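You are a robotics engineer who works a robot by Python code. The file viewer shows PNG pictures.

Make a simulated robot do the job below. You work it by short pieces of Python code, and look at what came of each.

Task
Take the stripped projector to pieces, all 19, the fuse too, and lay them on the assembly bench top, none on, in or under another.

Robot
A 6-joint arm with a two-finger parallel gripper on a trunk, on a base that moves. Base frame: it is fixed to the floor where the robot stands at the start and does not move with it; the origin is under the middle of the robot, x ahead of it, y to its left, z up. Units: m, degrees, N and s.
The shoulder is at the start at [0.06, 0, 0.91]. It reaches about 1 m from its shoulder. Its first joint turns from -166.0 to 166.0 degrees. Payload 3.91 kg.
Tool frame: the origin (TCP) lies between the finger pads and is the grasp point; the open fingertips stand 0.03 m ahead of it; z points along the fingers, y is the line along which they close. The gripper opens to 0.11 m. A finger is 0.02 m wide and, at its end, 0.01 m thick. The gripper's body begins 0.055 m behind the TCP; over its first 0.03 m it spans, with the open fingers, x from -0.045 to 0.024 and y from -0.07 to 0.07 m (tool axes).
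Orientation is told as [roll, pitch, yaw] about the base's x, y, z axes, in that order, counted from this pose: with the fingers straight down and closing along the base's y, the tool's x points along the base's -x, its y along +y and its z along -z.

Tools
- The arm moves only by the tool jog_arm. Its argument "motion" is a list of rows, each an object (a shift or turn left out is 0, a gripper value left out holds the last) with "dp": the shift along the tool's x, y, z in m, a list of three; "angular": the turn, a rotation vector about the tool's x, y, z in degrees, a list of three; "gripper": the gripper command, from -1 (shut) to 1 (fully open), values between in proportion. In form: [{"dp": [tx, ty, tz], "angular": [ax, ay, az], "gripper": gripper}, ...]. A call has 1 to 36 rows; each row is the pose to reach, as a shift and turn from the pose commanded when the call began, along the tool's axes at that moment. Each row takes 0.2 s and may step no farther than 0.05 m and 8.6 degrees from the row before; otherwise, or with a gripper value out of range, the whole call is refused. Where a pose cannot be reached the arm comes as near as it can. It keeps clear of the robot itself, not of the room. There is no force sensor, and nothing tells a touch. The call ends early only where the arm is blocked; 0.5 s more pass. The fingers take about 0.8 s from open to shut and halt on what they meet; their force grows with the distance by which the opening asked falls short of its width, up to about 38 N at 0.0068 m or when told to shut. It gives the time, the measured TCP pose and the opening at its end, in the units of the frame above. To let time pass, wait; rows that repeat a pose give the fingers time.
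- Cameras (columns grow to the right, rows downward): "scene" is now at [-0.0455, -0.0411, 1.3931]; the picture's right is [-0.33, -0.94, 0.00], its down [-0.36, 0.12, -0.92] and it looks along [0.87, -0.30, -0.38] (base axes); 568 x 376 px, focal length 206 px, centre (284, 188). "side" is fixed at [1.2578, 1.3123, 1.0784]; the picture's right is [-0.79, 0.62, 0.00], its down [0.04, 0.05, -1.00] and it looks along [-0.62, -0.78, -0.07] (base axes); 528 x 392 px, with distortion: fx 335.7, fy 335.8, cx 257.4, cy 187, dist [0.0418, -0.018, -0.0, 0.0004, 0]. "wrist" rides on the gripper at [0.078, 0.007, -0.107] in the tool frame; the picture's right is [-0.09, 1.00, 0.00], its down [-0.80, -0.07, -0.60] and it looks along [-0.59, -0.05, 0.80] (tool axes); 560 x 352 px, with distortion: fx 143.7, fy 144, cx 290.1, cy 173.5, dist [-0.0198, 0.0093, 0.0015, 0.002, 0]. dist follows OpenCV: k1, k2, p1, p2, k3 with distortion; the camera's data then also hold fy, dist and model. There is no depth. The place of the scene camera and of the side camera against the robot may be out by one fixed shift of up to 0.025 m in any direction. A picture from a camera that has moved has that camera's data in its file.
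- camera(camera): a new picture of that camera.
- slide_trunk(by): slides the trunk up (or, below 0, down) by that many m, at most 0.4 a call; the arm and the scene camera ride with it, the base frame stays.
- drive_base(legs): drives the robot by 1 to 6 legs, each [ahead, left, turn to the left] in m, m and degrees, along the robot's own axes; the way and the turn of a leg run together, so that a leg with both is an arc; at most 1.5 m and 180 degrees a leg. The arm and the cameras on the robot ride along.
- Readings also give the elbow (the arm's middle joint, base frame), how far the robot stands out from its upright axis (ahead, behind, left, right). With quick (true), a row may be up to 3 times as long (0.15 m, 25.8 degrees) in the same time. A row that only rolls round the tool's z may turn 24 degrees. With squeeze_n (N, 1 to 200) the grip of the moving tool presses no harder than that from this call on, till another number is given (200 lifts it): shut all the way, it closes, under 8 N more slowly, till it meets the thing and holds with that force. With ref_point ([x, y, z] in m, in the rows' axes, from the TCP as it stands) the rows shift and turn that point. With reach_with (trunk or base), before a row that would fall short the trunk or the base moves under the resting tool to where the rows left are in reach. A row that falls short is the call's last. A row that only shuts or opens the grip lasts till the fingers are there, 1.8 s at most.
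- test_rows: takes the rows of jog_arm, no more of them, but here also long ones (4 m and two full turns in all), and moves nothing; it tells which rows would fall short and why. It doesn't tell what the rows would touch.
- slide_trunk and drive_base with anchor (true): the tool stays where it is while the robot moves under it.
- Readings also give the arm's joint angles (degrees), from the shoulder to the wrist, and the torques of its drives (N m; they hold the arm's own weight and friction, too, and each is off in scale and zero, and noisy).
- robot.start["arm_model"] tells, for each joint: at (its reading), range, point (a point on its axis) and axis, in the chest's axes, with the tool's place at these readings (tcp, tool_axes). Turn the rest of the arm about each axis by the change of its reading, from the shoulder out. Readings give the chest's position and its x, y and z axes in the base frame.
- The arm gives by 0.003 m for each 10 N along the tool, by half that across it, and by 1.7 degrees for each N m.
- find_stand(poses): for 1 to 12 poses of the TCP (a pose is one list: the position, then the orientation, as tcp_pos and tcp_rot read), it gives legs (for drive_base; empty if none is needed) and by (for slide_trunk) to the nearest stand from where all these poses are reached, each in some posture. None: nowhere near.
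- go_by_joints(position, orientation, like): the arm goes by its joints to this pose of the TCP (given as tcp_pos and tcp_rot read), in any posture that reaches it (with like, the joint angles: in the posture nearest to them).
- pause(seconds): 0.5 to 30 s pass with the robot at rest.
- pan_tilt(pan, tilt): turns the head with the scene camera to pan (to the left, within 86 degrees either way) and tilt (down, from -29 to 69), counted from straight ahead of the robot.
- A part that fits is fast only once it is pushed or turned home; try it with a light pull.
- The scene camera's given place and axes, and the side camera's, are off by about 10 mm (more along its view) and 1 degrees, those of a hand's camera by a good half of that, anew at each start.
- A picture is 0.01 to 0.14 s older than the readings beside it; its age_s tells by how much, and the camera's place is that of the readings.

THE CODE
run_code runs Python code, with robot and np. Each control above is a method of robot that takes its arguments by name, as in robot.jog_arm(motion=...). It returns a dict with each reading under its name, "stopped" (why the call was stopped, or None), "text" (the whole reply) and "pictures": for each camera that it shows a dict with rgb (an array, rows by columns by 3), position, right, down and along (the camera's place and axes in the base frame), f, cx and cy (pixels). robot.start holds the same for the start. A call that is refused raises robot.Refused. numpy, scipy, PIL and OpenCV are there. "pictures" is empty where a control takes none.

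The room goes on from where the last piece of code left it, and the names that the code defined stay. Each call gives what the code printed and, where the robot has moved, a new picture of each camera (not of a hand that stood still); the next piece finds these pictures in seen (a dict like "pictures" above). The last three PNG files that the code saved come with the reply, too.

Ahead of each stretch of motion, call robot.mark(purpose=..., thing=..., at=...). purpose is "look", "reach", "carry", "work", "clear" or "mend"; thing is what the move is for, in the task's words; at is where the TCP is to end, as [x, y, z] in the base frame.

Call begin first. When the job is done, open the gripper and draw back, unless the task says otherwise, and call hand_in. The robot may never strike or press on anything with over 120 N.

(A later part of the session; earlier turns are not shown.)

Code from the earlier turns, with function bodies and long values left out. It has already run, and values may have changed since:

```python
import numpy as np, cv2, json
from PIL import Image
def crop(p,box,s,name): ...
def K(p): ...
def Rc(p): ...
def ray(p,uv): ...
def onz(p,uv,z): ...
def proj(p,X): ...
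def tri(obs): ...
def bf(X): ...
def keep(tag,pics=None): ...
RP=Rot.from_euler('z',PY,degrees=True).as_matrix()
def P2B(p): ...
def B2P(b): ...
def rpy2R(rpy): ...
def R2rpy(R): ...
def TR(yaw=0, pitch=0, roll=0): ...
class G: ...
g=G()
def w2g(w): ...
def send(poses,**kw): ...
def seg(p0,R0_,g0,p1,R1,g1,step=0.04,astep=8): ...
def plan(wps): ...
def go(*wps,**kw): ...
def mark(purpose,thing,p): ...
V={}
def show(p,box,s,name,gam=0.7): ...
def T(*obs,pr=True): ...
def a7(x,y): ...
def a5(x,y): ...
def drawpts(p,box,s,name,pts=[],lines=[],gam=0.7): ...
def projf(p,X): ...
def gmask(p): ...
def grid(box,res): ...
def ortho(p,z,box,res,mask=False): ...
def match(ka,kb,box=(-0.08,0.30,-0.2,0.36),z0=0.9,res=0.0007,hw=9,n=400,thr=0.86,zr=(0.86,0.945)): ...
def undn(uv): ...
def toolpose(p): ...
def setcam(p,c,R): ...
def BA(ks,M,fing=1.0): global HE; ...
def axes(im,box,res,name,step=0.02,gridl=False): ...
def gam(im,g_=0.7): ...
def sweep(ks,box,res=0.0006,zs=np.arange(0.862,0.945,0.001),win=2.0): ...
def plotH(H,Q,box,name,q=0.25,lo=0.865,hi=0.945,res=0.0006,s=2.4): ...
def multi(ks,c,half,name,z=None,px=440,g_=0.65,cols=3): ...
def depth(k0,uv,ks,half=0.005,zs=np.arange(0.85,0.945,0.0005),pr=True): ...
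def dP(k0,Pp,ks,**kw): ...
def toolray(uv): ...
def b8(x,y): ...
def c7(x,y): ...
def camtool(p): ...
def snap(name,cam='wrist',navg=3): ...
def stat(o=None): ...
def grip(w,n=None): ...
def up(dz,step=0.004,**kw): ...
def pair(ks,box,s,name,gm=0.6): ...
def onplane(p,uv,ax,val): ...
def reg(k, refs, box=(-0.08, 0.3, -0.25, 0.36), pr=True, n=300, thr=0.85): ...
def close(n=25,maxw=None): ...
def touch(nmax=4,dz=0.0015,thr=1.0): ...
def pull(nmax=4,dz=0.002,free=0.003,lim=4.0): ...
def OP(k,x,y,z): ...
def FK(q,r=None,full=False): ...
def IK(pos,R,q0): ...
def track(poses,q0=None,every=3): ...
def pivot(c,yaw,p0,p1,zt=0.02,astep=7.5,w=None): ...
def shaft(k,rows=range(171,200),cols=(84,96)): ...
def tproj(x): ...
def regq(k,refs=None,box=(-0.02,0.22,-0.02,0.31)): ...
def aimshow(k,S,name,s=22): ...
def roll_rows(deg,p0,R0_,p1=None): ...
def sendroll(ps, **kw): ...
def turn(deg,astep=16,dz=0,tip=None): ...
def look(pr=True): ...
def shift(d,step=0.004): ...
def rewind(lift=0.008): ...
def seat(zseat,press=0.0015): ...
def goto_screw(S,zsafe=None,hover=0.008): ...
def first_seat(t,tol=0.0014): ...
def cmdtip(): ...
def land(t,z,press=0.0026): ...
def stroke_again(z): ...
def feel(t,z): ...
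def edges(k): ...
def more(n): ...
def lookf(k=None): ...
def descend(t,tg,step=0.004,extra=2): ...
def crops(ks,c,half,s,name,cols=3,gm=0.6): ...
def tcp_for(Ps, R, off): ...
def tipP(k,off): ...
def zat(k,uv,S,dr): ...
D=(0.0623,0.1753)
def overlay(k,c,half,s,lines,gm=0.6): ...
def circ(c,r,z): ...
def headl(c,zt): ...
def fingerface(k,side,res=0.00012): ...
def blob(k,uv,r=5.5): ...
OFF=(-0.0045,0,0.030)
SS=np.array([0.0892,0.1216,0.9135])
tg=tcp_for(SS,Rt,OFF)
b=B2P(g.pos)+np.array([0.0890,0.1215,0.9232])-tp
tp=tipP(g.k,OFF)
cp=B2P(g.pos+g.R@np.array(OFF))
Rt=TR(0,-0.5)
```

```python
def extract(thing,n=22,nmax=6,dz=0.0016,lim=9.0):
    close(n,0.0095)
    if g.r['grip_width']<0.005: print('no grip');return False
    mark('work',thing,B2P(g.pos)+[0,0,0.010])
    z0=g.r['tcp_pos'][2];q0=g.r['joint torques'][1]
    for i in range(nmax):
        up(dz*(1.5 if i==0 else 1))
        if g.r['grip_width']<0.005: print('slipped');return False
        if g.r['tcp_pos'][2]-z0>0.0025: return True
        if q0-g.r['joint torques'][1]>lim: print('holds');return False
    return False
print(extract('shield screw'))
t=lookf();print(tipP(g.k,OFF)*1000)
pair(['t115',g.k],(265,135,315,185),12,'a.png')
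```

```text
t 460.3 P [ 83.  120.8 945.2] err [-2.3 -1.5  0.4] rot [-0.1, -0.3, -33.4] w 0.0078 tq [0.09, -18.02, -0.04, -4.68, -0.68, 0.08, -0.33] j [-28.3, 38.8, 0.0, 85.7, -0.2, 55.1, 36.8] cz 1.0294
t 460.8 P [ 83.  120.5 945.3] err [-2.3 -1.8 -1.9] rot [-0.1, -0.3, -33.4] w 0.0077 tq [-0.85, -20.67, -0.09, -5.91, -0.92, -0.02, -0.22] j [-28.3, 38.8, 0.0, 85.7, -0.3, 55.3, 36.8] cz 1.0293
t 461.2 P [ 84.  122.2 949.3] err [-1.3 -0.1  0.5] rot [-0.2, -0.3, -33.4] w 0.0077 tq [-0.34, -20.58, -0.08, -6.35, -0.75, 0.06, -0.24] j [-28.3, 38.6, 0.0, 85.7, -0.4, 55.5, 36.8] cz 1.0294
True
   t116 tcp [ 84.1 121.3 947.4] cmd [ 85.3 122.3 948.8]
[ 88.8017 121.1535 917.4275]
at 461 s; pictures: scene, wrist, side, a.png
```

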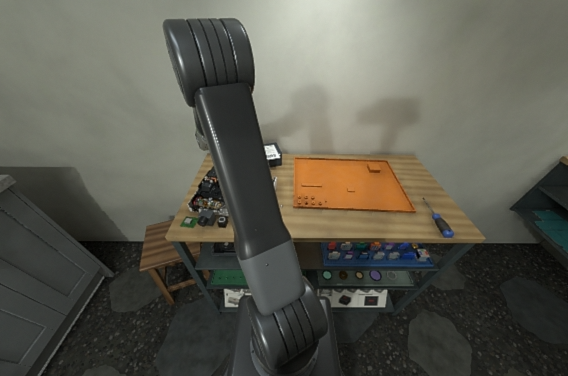

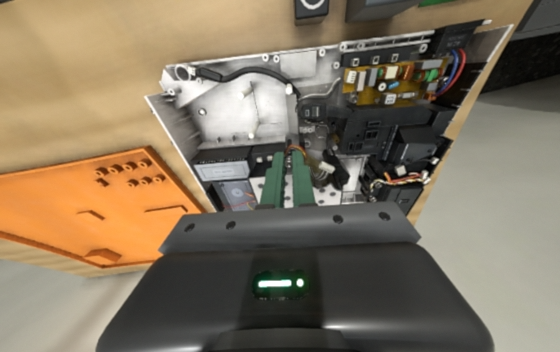

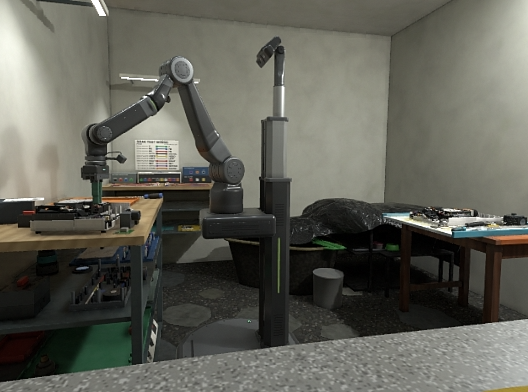

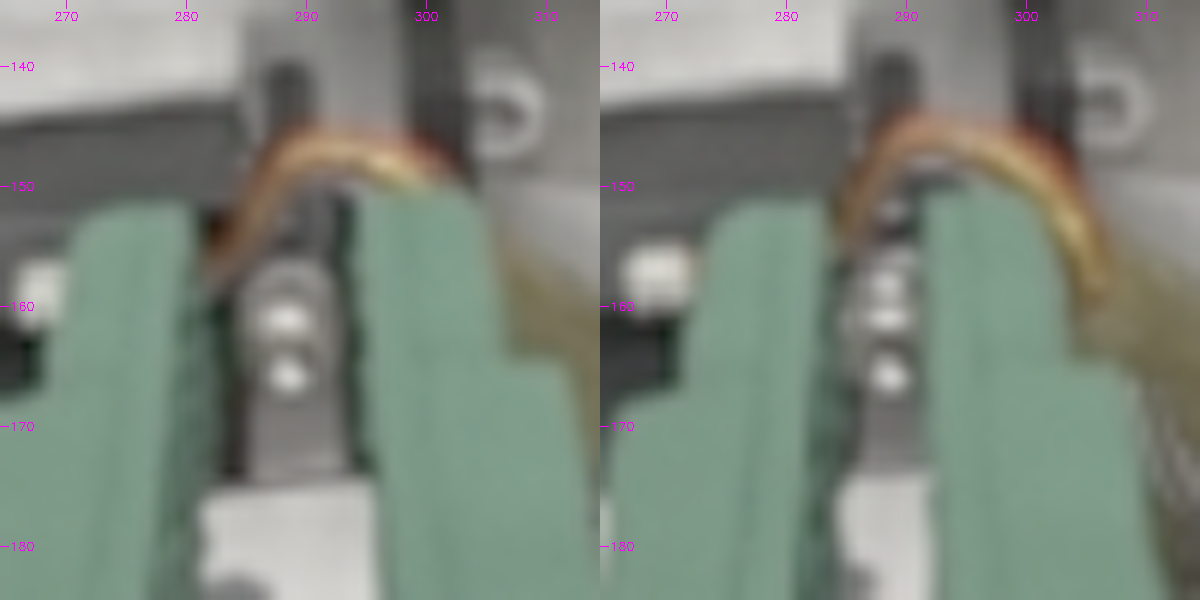

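```python
def setscrew(thing,x,y,Rt,OFF,via=(),z=0.8595):
    tg=tcp_for((x+0.002,y+0.001,z),Rt,OFF);mark('carry',thing,tg)
    b0=B2P(g.pos)
    go({'p':b0+[0,0,0.012],'step':0.006},*via,{'p':tg+[0,0,0.08],'R':Rt},{'p':tg+[0,0,0.04]},{'p':tg+[0,0,0.010],'step':0.02},{'p':tg+[0,0,0.003],'step':0.007},{'p':tg,'step':0.004})
    if g.r['grip_width']<0.003: print('LOST');return
    q0=g.r['joint torques'][1]
    for i in range(3):
        up(-0.0012)
        if g.r['joint torques'][1]-q0>0.9: break
    snap('ss')
    mark('clear',thing,B2P(g.pos)+[0,0,0.06])
    grip(0.016,200)
    go({'p':B2P(g.pos)+[0,0,0.02],'step':0.02},{'p':B2P(g.pos)+[0,0.0,0.07]})
    snap('st');pair(['ss','st'],(250,110,330,180),8,'a.png')
setscrew('shield screw',0.120,-0.044,TR(0,-0.5),OFF,via=[{'p':[0.083,0.118,0.985],'step':0.02}])
c=P2B(np.array([0.150,0.234,0.913]))
L=[]
for k,p in V.items():
    if 'tcp' not in p: continue
    uv=projf(p,c);d=np.linalg.norm(np.array(p['position'])-c)
    if 20<uv[0]<540 and 5<uv[1]<200: L.append((round(d*1000),k,np.round(uv).astype(int).tolist(),np.round(B2P(p['position'])*1000).astype(int).tolist()))
L.sort()
print(L[:45])
```

```text
t 464.3 P [115.3 -44.4 888.3] err [-2.  -1.4 -1.2] rot [0.0, -0.6, -33.3] w 0.0077 tq [-0.12, -16.66, -0.18, -3.81, -0.49, -0.09, -0.18] j [-9.2, 42.1, 0.0, 92.5, -0.2, 44.9, 17.6] cz 1.0296
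t 464.8 P [115.3 -44.5 888.3] err [-1.9 -1.5  0. ] rot [0.0, -0.6, -33.3] w 0.0077 tq [0.59, -16.42, -0.06, -3.9, -0.46, -0.05, -0.28] j [-9.2, 42.1, 0.0, 92.5, -0.3, 44.9, 17.6] cz 1.0295
t 465.1 P [115.4 -44.6 888.2] err [-1.9 -1.6  1.1] rot [-0.1, -0.6, -33.3] w 0.0078 tq [-1.06, -15.56, -0.05, -3.27, -0.19, -0.33, -0.26] j [-9.2, 42.1, 0.0, 92.5, -0.3, 44.9, 17.6] cz 1.0295
t 466.0 P [116.4 -43.9 884.8] err [-0.9 -0.9 -2.3] rot [-0.2, -0.5, -33.9] w 0.0155 tq [-0.81, -20.58, -0.13, -4.63, -0.51, -0.02, -0.3] j [-9.3, 42.4, 0.0, 92.7, -0.4, 44.4, 18.3] cz 1.031
t 467.2 P [114.6 -43.1 955.5] err [-2.6 -0.1 -1.6] rot [-0.1, -0.5, -33.9] w 0.0155 tq [-1.1, -18.57, -0.24, -5.7, -0.65, -0.07, -0.22] j [-9.3, 35.1, 0.0, 90.2, -0.4, 54.2, 18.3] cz 1.0311
[(153, 'l2', [309, 155], [74, 219, 1045]), (160, 'l3', [309, 150], [76, 220, 1054]), (178, 'l1', [307, 148], [69, 220, 1071]), (192, 't110', [199, 199], [95, 75, 1006]), (193, 't109', [199, 199], [95, 75, 1006]), (195, 't108', [202, 195], [96, 75, 1012]), (195, 't111', [201, 196], [96, 74, 1011]), (216, 't105', [220, 195], [75, 47, 992]), (220, 'w2', [304, 104], [107, 217, 1128]), (221, 'w2b', [306, 102], [111, 216, 1130]), (226, 'p2', [376, 193], [4, 129, 1051]), (226, 'w3', [289, 165], [26, 247, 1101]), (227, 'p3', [376, 193], [4, 129, 1051]), (227, 't115', [376, 193], [3, 130, 1050]), (228, 't116', [376, 192], [3, 130, 1052]), (230, 'l4', [304, 127], [75, 220, 1130]), (230, 't114', [374, 189], [-9, 130, 1042]), (231, 'p1', [375, 190], [2, 129, 1057]), (234, 't113', [373, 185], [-8, 129, 1049]), (240, 't112', [367, 181], [-10, 133, 1060]), (241, 't21', [274, 42], [134, 207, 1152]), (242, 't24', [274, 43], [136, 206, 1153]), (242, 't27', [274, 43], [136, 207, 1153]), (243, 't20', [316, 47], [110, 238, 1153]), (243, 't23', [316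, 47], [110, 239, 1153]), (243, 't35', [273, 43], [136, 205, 1154]), (244, 't26', [316, 47], [112, 238, 1153]), (244, 't31', [275, 42], [133, 206, 1155]), (245, 't34', [315, 46], [112, 236, 1155]), (246, 't22', [317, 47], [109, 239, 1156]), (246, 't30', [315, 47], [108, 237, 1155]), (248, 't19', [317, 46], [109, 239, 1157]), (248, 't25', [315, 46], [110, 238, 1158]), (248, 't28', [314, 49], [112, 239, 1158]), (249, 't29', [315, 46], [109, 237, 1158]), (250, 'e63', [291, 65], [145, 236, 1163]), (250, 't18', [315, 45], [109, 237, 1160]), (250, 't33', [314, 46], [112, 236, 1160]), (251, 't10', [290, 65], [146, 233, 1164]), (251, 't13', [291, 66], [147, 238, 1164]), (251, 't32', [317, 48], [109, 238, 1161]), (251, 't5', [291, 65], [146, 235, 1164]), (252, 't16', [292, 65], [145, 237, 1164]), (252, 'w5', [444, 76], [128, 67, 1101]), (253, 'e10', [292, 64], [145, 235, 1166])]
at 467 s; pictures: scene, wrist, side, a.png
```

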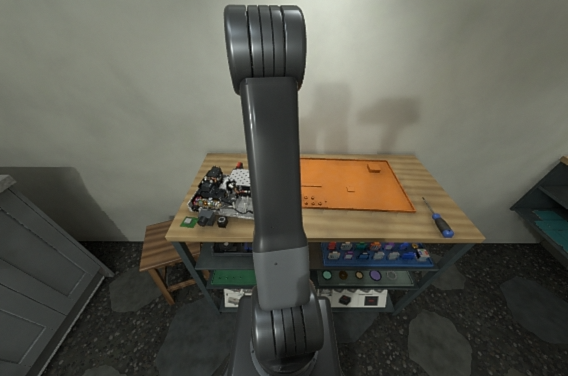

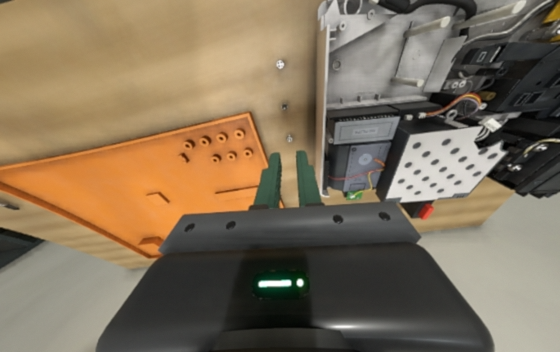

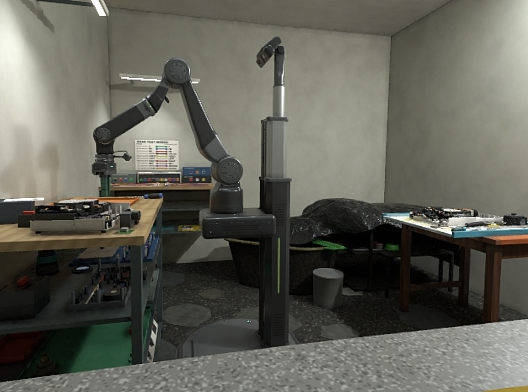

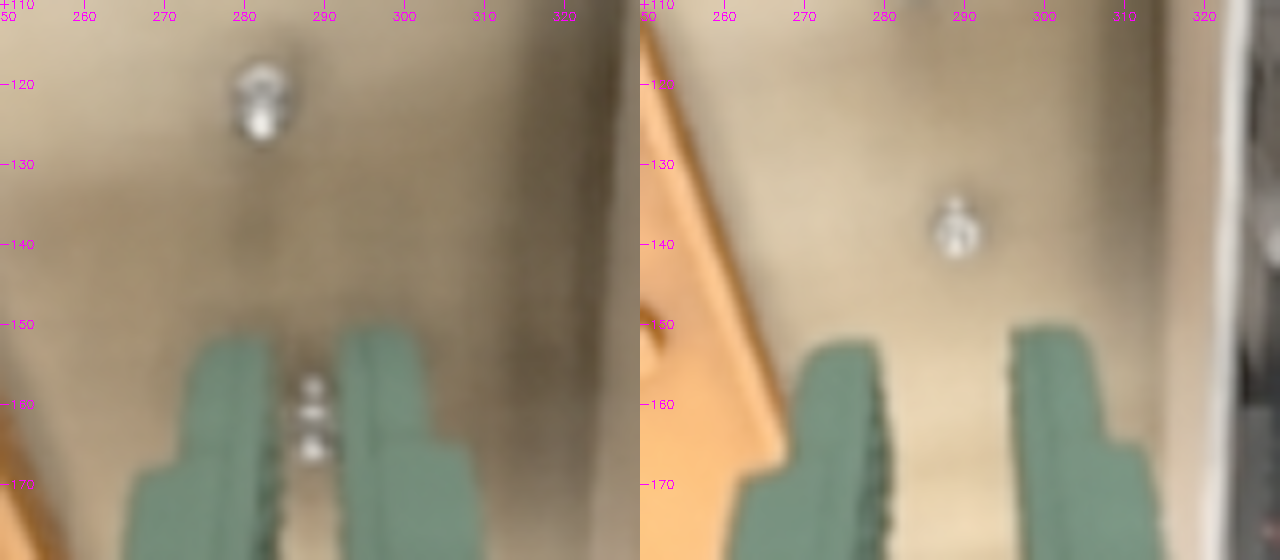

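```python
multi(['l2','w2','l4','w3','t21','e63'],(0.150,0.232,0.912),0.04,'a.png',g_=0.5)
crops(['t110','t108','t111','t105','t115','w5'],(0.150,0.234,0.913),30,7,'b.png',gm=0.5)
crops(['l2'],(0.150,0.234,0.913),60,9,'c.png',gm=0.5,cols=1)
```

```text
at 467 s; pictures: a.png, b.png, c.png
```

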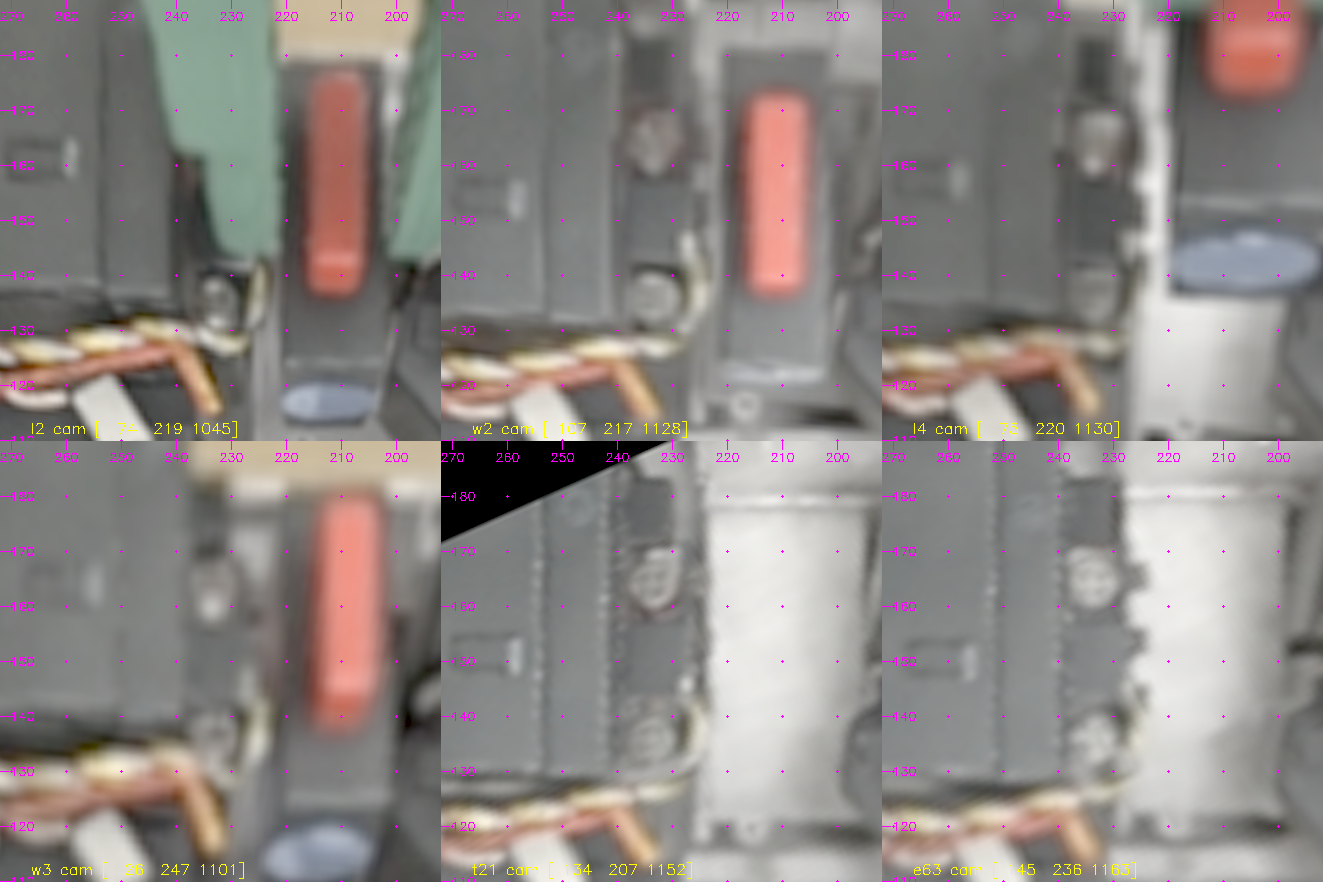

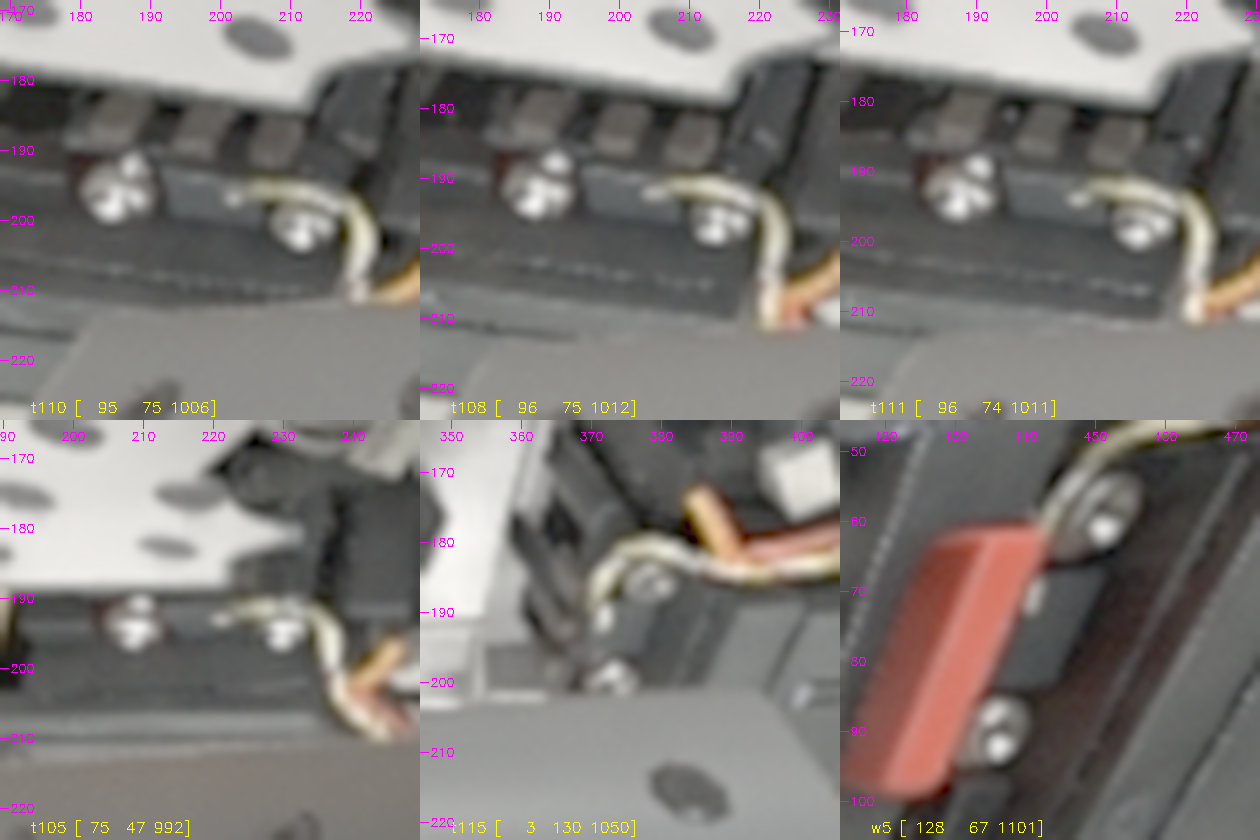

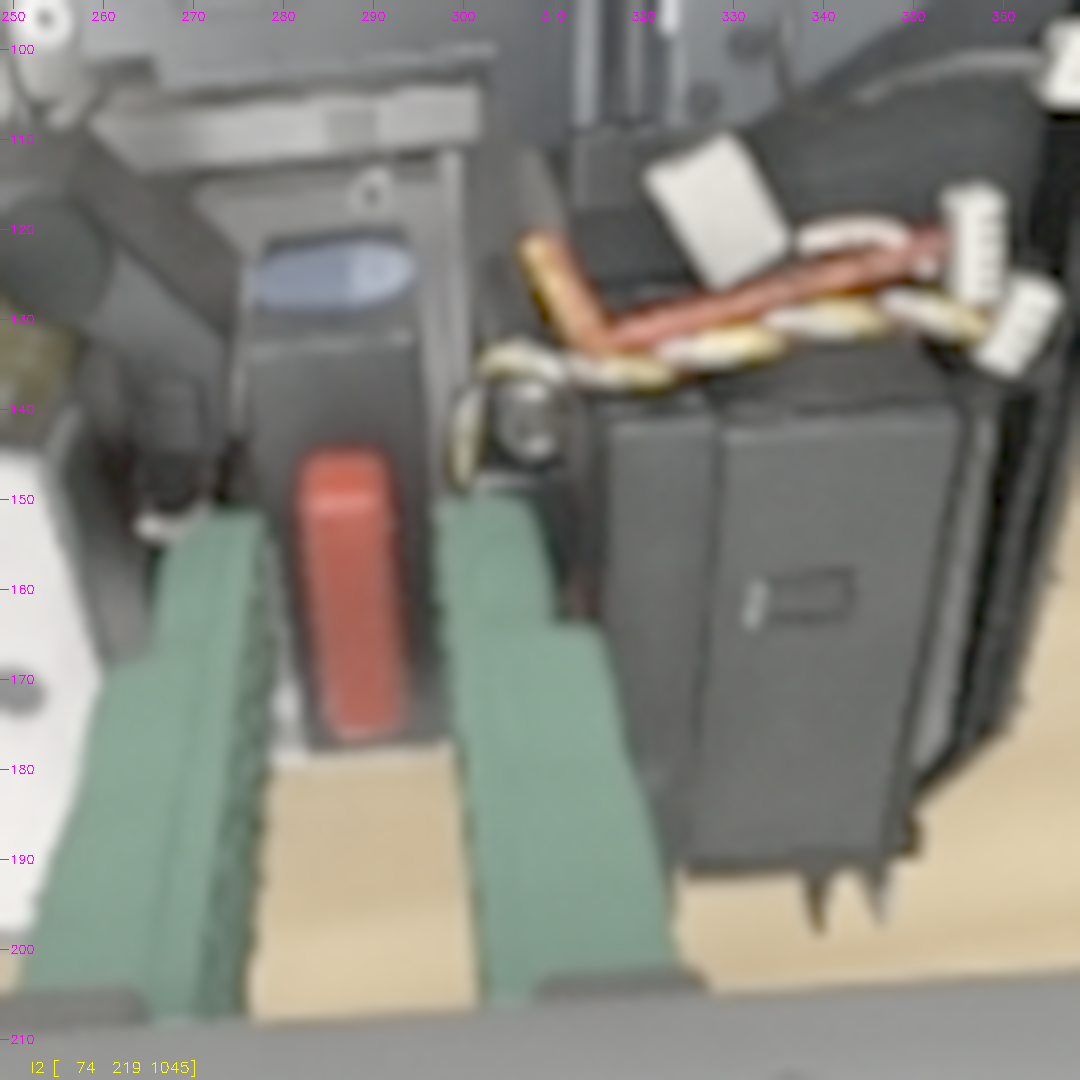

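```python
def vort(k,y,xr,zr,res=0.0001,gm=0.5):
    # picture laid onto the upright plane y=const
    p=V[k];xs=np.arange(xr[1],xr[0],-res);zs=np.arange(zr[1],zr[0],-res);X,Z=np.meshgrid(xs[::-1],zs)
    Pp=np.stack([X,np.full_like(X,y),Z],-1).reshape(-1,3);Pt=Pp@RP.T+P2B(np.zeros(3))
    pc=(Pt-np.array(p['position']))@Rc(p)
    uv=cv2.projectPoints(pc.reshape(-1,1,3),np.zeros(3),np.zeros(3),K(p),D(p))[0].reshape(X.shape+(2,)).astype(np.float32)
    im=gam(cv2.remap(p['rgb'],uv[...,0],uv[...,1],cv2.INTER_CUBIC),gm).copy()
    for x in np.arange(np.ceil(xr[0]*100)/100,xr[1],0.01):
        for z in np.arange(np.ceil(zr[0]*200)/200,zr[1],0.005): cv2.circle(im,(int((x-xr[0])/res),int((zr[1]-z)/res)),1,(255,0,255),-1)
        cv2.putText(im,'%d'%round(x*1000),(int((x-xr[0])/res)-12,12),0,0.4,(255,0,255),1)
    for z in np.arange(np.ceil(zr[0]*200)/200,zr[1],0.005): cv2.putText(im,'%d'%round(z*1000),(2,int((zr[1]-z)/res)+4),0,0.4,(255,0,255),1)
    cv2.putText(im,k,(40,im.shape[0]-6),0,0.5,(255,255,0),1);return im
Image.fromarray(np.vstack([np.hstack([vort(k,0.234,(0.115,0.195),(0.893,0.933),0.00012) for k in ks]) for ks in(['t110','t108'],['t105','w5'],['t115','t112'])])).save('a.png')
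multi(['t21','t24','e63','t20','t10','t13'],(0.152,0.232,0.910),(0.035,0.02),'b.png',g_=0.45,px=220,cols=6)
print([(k,np.round(B2P(V[k]['position'])*1000).astype(int).tolist()) for k in ['t63','t65','t66','t86','t88','t38','t39','t40','t41','e61','e62','e9','e8','e7']])
```

```text
[('t63', [185, 293, 1185]), ('t65', [62, 205, 1177]), ('t66', [208, 264, 1177]), ('t86', [214, 295, 1182]), ('t88', [241, 262, 1175]), ('t38', [143, 178, 1182]), ('t39', [24, 166, 1181]), ('t40', [35, 66, 1181]), ('t41', [167, 144, 1182]), ('e61', [-5, 205, 1161]), ('e62', [88, 126, 1163]), ('e9', [13, 152, 1165]), ('e8', [120, 268, 1165]), ('e7', [145, 237, 1173])]
at 467 s; pictures: a.png, b.png
```

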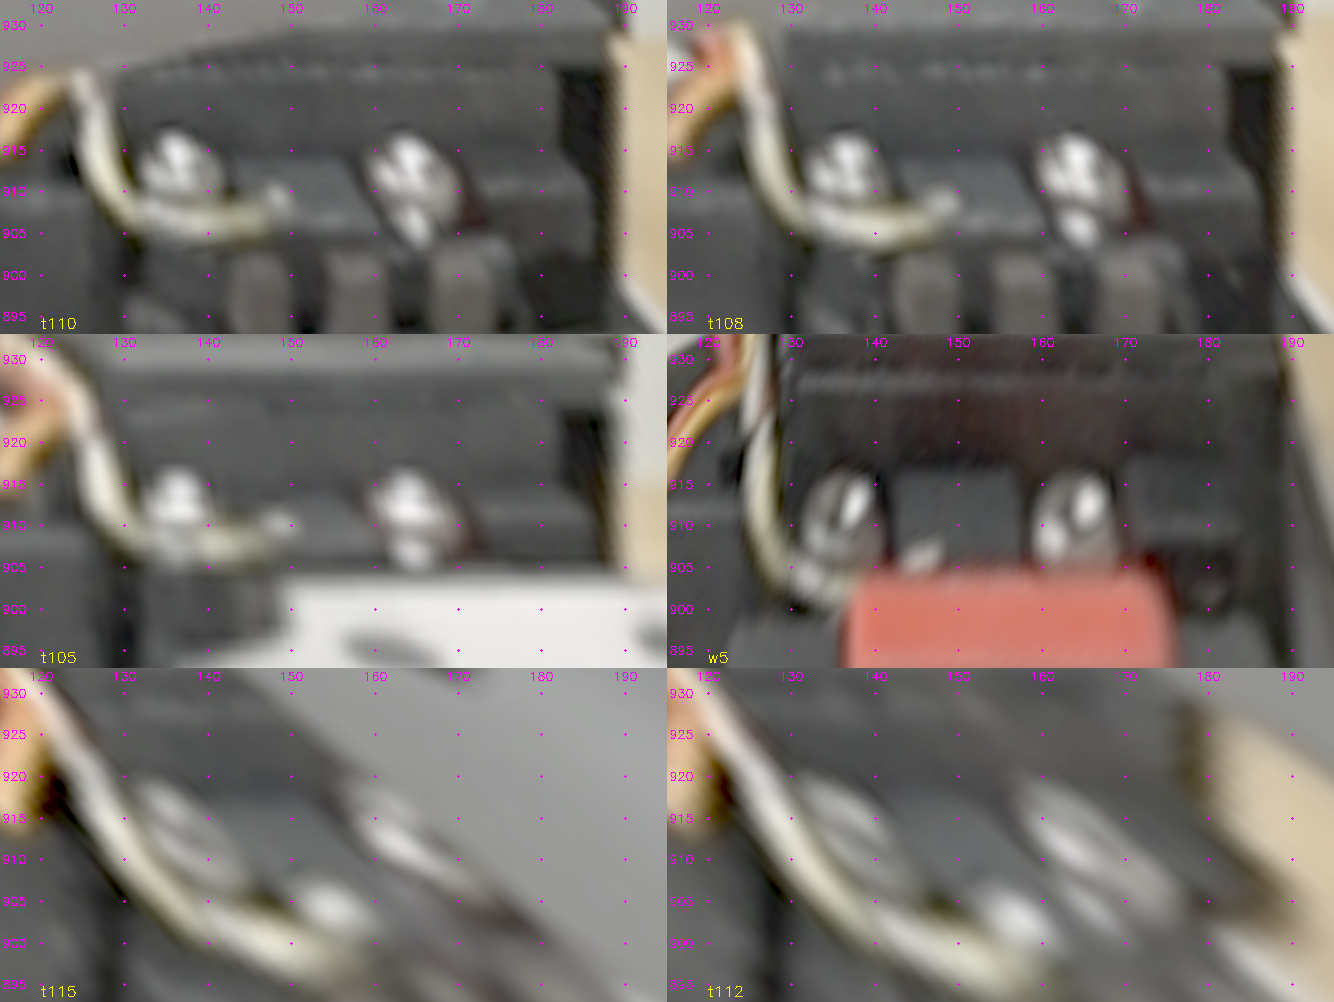

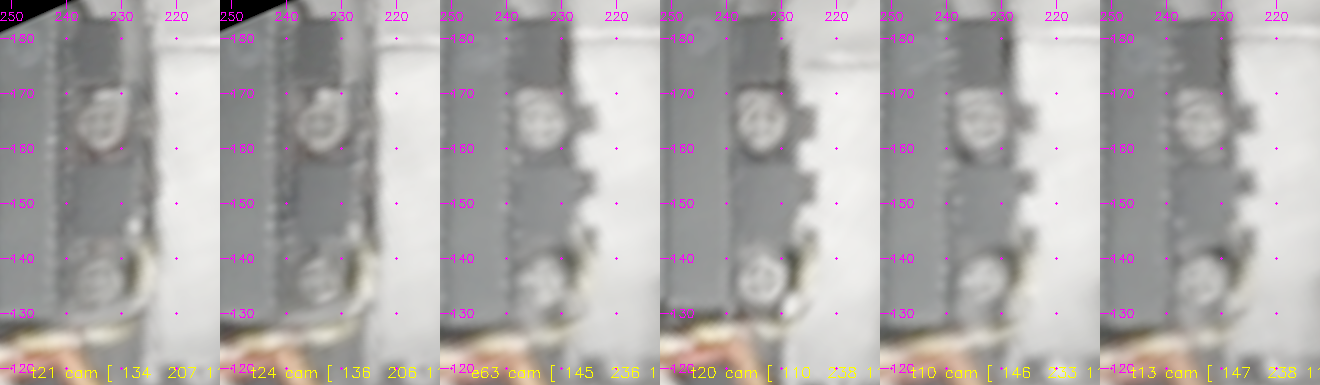

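```python
Rt=TR(90,-2);OFF=(-0.0053,0,0.030);SS=np.array([0.1639,0.2341,0.9105])
tg=tcp_for(SS,Rt,OFF);print(tg)
mark('reach','rear screw',tg)
go({'p':[0.125,0.0,0.995],'R':TR(15,0),'w':0.012},{'p':[0.160,0.20,0.995],'R':TR(85,-2)},{'p':tg+[0.0015,0.0,0.04],'R':Rt},{'p':tg+[0.0015,0.0,0.026],'step':0.012})
t=lookf();print(tipP(g.k,OFF)*1000)
crops([g.k],(0.155,0.234,0.912),48,10,'a.png',cols=1,gm=0.5)
```

```text
[0.1639 0.2278 0.9403]
t 471.0 P [163.6 225.8 965.6] err [-1.8 -2.  -0.7] rot [0.2, -1.8, 56.2] w 0.0117 tq [-0.45, -26.16, 0.06, -7.16, -0.72, -0.11, -0.28] j [-31.0, 50.3, 0.0, 59.6, 1.6, 69.0, -51.1] cz 1.0294
   t117 tcp [164.8 225.4 965. ] cmd [165.4 227.8 966.3]
[164.6726 231.7069 935.1885]
at 471 s; pictures: scene, wrist, side, a.png
```

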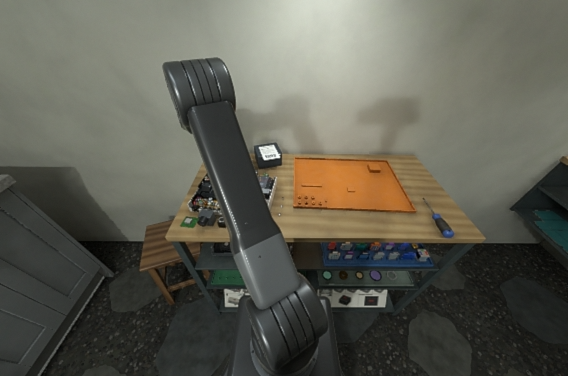

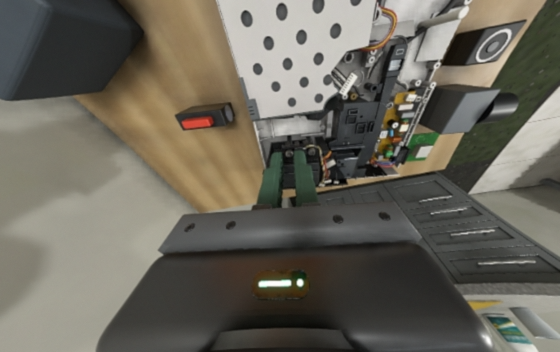

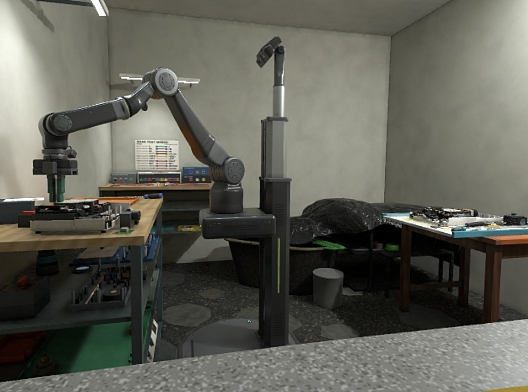

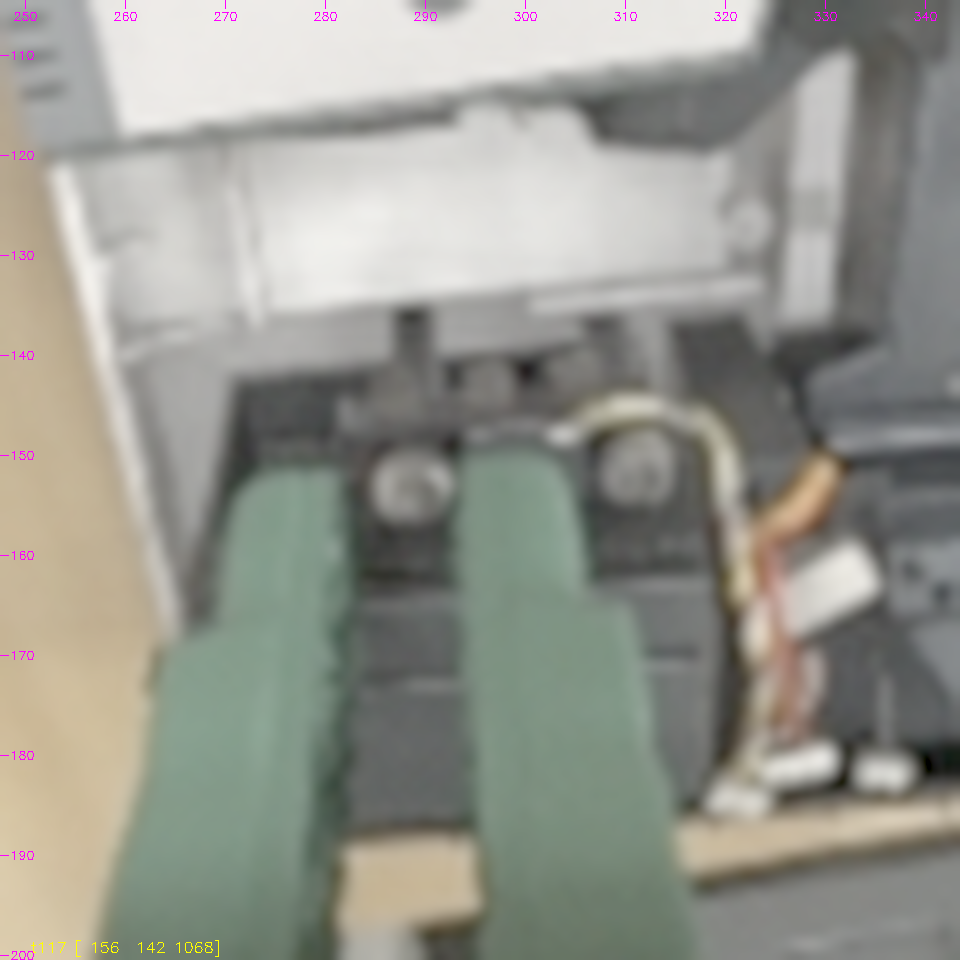

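```python
print(onplane(V[g.k],blob(g.k,(288.7,153)),2,0.9125)*1000,onplane(V[g.k],blob(g.k,(311,151.3),4.5),2,0.9125)*1000)
tp=tipP(g.k,OFF)
b=B2P(g.pos)+np.array([0.1640,0.2333,0.9195])-tp
go({'p':b+[0,0,0.009],'step':0.007},{'p':b,'step':0.005})
t=lookf();tp=tipP(g.k,OFF);print(tp*1000)
descend(tp,(0.1639,0.2341,0.9100),extra=1)
t=lookf();print(tipP(g.k,OFF)*1000)
crops([g.k],(0.160,0.234,0.912),32,12,'a.png',cols=1,gm=0.5)
```

```text
[164.0608 232.9011 912.5   ] [136.1796 233.0078 912.5   ]
t 471.8 P [164.4 227.1 952.4] err [-0.3 -2.2  1.8] rot [0.1, -1.8, 56.2] w 0.0117 tq [0.07, -21.72, -0.09, -5.21, -0.59, 0.06, -0.35] j [-31.1, 51.3, 0.0, 60.1, 1.6, 67.5, -51.0] cz 1.0295
   t118 tcp [164.7 227.5 952.1] cmd [164.7 229.3 950.6]
[164.6274 233.7526 922.2951]
t 473.0 P [161.6 226.4 944.4] err [-2.4 -3.3  6.1] rot [0.1, -2.0, 56.3] w 0.0115 tq [-1.02, -17.01, -0.11, -1.89, 0.28, 0.06, -0.33] j [-31.1, 51.8, 0.0, 60.8, 1.8, 66.2, -51.1] cz 1.0301
   t119 tcp [163.1 226.6 943.5] cmd [164.  229.7 938.3]
[163.0378 233.0275 913.759 ]
at 473 s; pictures: scene, wrist, side, a.png
```

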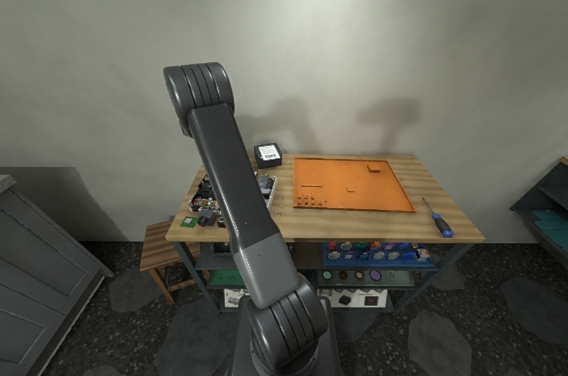

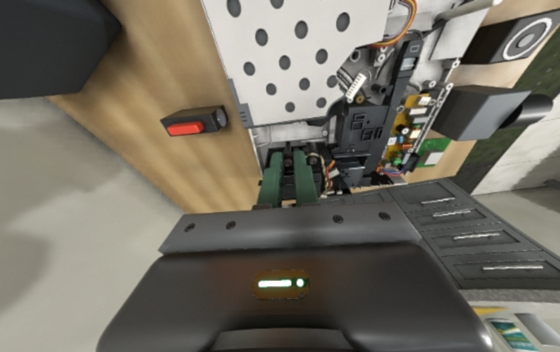

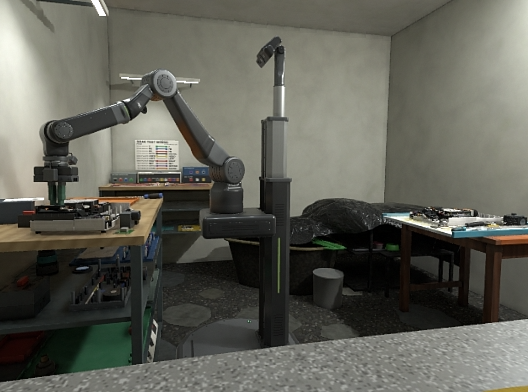

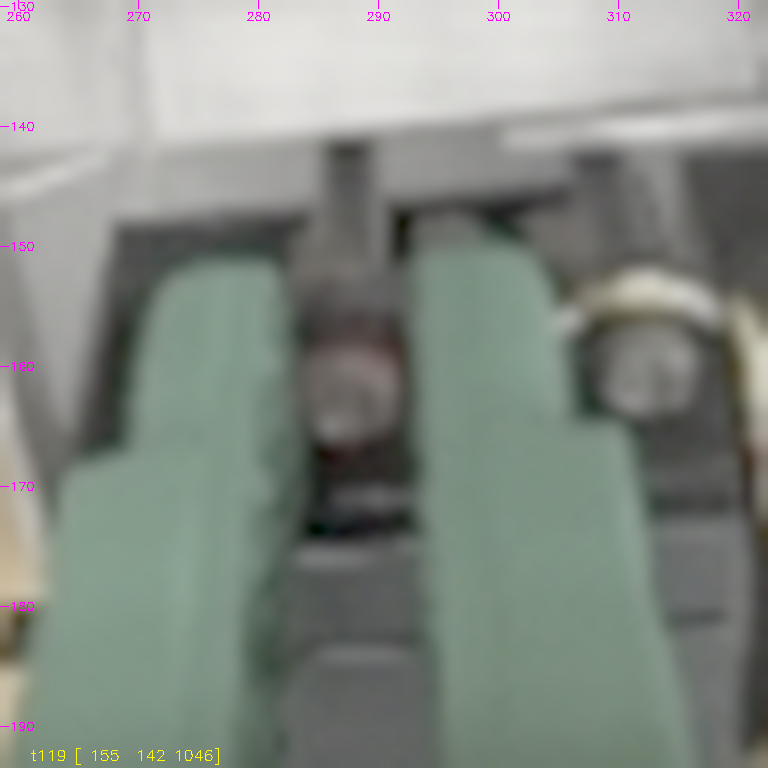

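```python
up(0.0075,step=0.008)
t=lookf();print(tipP(g.k,OFF)*1000)
crops(['t118','t119',g.k],(0.160,0.234,0.912),26,8,'a.png',cols=3,gm=0.45)
multi(['t117','t118','t119',g.k,'e63','w2'],(0.160,0.232,0.912),0.025,'b.png',g_=0.45)
```

```text
t 473.6 P [162.1 227.9 945.6] err [-1.9 -1.8 -0.2] rot [0.3, -1.7, 56.4] w 0.0114 tq [-1.33, -26.44, -0.11, -7.4, -0.65, -0.24, -0.23] j [-31.2, 51.7, 0.0, 60.7, 1.7, 66.6, -51.0] cz 1.0286
   t120 tcp [163.3 227.4 943.9] cmd [164.  229.7 945.8]
[163.1141 233.7085 914.0693]
at 474 s; pictures: scene, wrist, side, a.png, b.png
```

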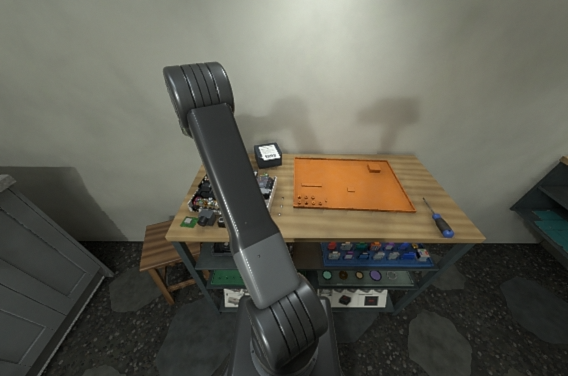

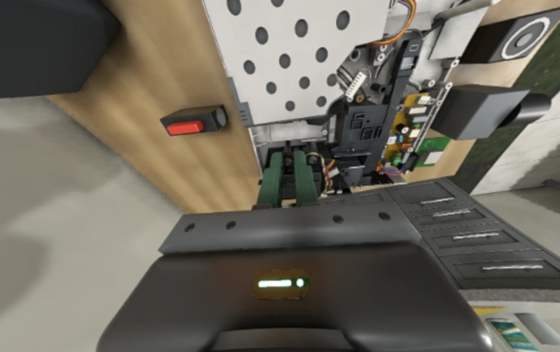

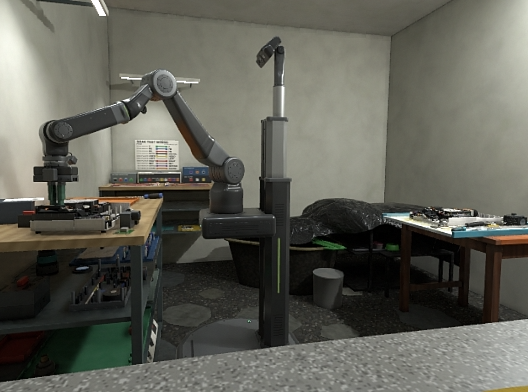

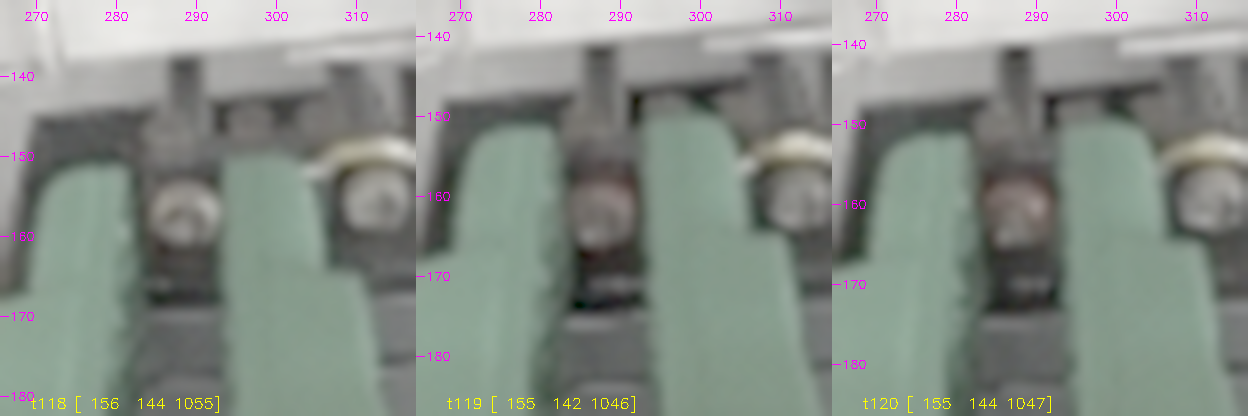

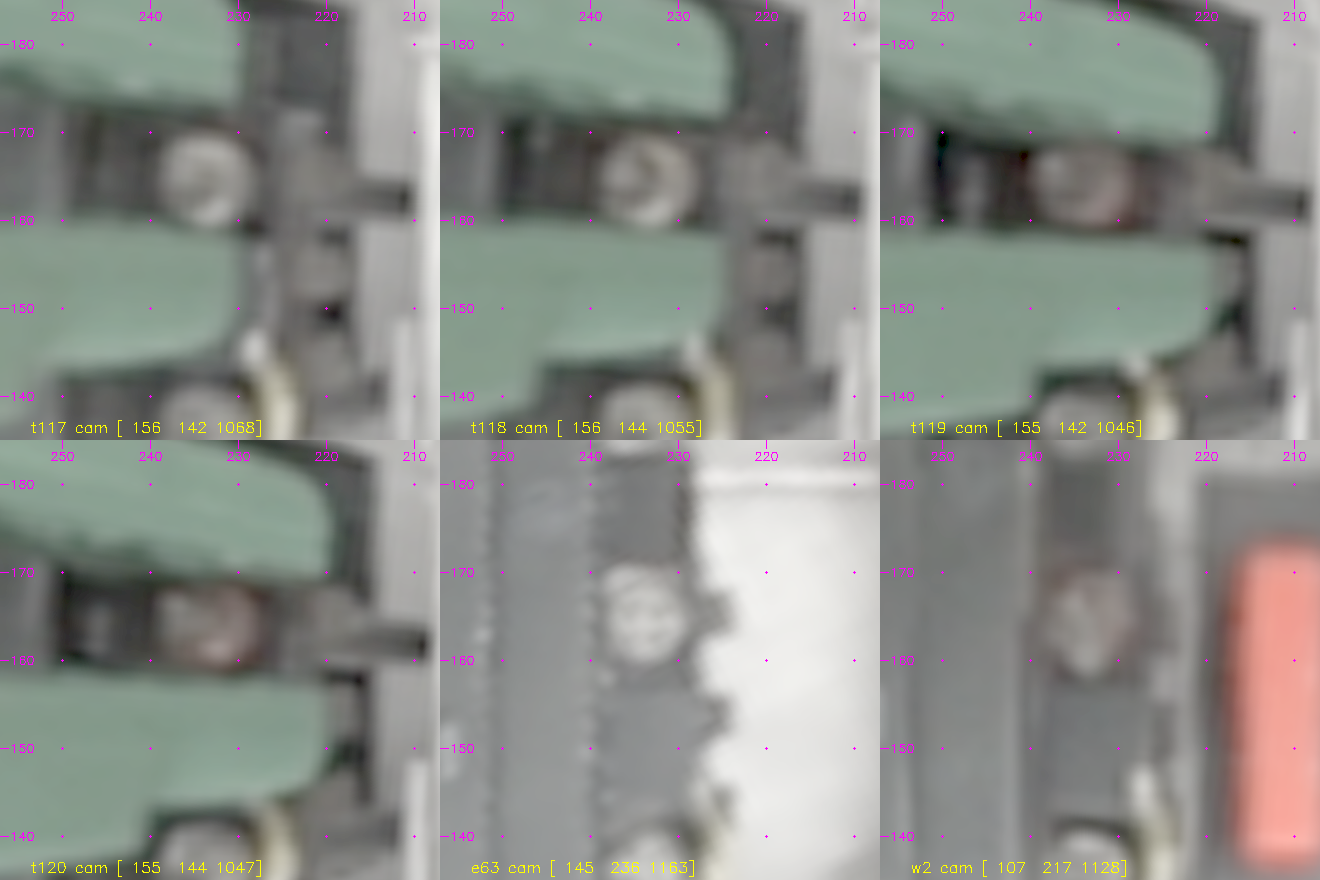

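```python
shift([0.0012,0.0003,0.0015])
t=lookf();tp=tipP(g.k,OFF);print(tp*1000)
def lower(zt,OFF,dz=0.002,thr=1.5,xy=None,nmax=8):
    q0=g.r['joint torques'][3];tp=tipP(g.k,OFF)
    for i in range(nmax):
        d=[0,0] if xy is None else np.clip((np.array(xy)-tp[:2])*0.6,-0.0008,0.0008)
        shift([d[0],d[1],-min(dz,max(tp[2]-zt,0.001))]);lookf();tp=tipP(g.k,OFF);print('   tip',(tp*1000).round(1))
        if g.r['joint torques'][3]-q0>thr or tp[2]<zt+0.0004: break
    return tp
tp=lower(0.9098,OFF,dz=0.0025,xy=(0.1642,0.2341))
crops([g.k],(0.160,0.234,0.912),26,12,'a.png',cols=1,gm=0.45)
```

```text
t 474.0 P [162.7 227.1 946.8] err [-2.5 -2.9 -0.5] rot [0.1, -1.8, 56.4] w 0.0114 tq [-0.66, -25.86, -0.12, -7.41, -0.63, 0.0, -0.27] j [-31.2, 51.5, 0.0, 60.6, 1.6, 66.7, -50.9] cz 1.0289
   t121 tcp [163.7 227.4 946.1] cmd [165.2 230.  947.3]
[163.6082 233.7238 916.2838]
t 474.5 P [162.6 228.3 945.7] err [-2.9 -1.9  0.9] rot [0.1, -1.7, 56.3] w 0.0114 tq [-2.23, -26.09, -0.07, -7.82, -0.47, -0.48, -0.23] j [-31.2, 51.8, 0.0, 60.4, 1.6, 66.7, -50.9] cz 1.0289
   t122 tcp [164.7 227.5 944.1] cmd [165.6 230.2 944.8]
   tip [164.6 233.8 914.3]
t 474.9 P [163.6 227.4 944.1] err [-1.7 -3.   1.8] rot [0.0, -1.7, 56.3] w 0.0114 tq [-2.38, -24.63, -0.41, -7.25, -0.22, -0.51, -0.21] j [-31.2, 51.9, 0.0, 60.5, 1.5, 66.5, -50.9] cz 1.029
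   t123 tcp [164.6 227.5 943.3] cmd [165.3 230.4 942.3]
   tip [164.6 233.8 913.5]
t 475.4 P [163.5 227.5 944. ] err [-1.6 -3.1  4.2] rot [-0.1, -1.8, 56.3] w 0.0114 tq [-3.01, -19.43, -0.16, -5.47, 0.38, -0.98, -0.23] j [-31.2, 52.0, 0.0, 60.4, 1.4, 66.3, -50.8] cz 1.0295
   t124 tcp [164.6 227.5 943.2] cmd [165.1 230.6 939.8]
   tip [164.6 233.8 913.4]
at 475 s; pictures: scene, wrist, side, a.png
```

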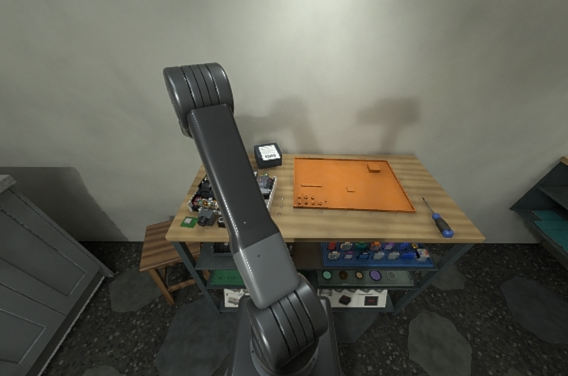

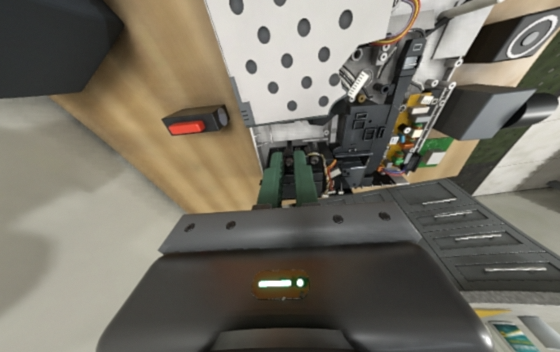

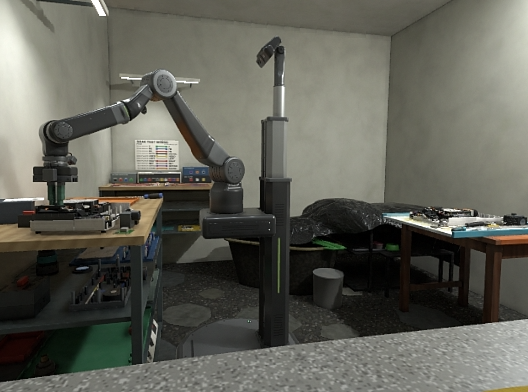

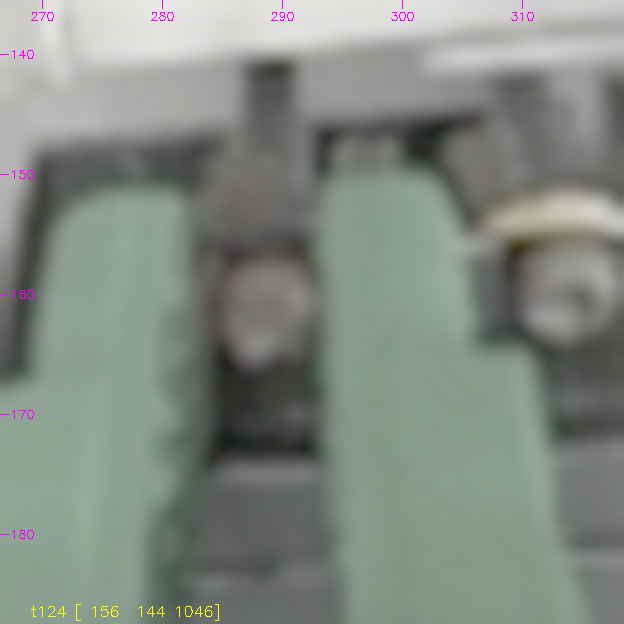

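```python
shift([-0.0004,-0.0008,0.0032])
t=lookf();print(tipP(g.k,OFF)*1000);k0=g.k
close(10,0.0095)
t=lookf();print(tipP(g.k,OFF)*1000)
pair([k0,g.k],(265,135,315,185),12,'a.png',0.45)
```

```text
t 475.8 P [163.5 227.5 944. ] err [-1.2 -2.3  1. ] rot [-0.1, -1.7, 56.3] w 0.0115 tq [-1.61, -23.64, -0.05, -7.05, 0.12, -0.49, -0.3] j [-31.2, 51.9, 0.0, 60.5, 1.4, 66.4, -50.8] cz 1.03
   t125 tcp [164.6 227.6 943.1] cmd [164.7 229.8 943. ]
[164.6439 233.8298 913.2446]
t 476.7 P [163.5 227.4 944.4] err [-1.2 -2.4  1.4] rot [-0.1, -1.9, 56.4] w 0.0006 tq [-2.08, -23.21, 0.11, -6.59, 0.09, -0.09, -0.28] j [-31.2, 51.8, 0.0, 60.7, 1.5, 66.2, -50.9] cz 1.03
   t126 tcp [164.4 227.5 943.4] cmd [164.7 229.8 943. ]
[164.4196 233.8939 913.6262]
at 477 s; pictures: scene, wrist, side, a.png
```

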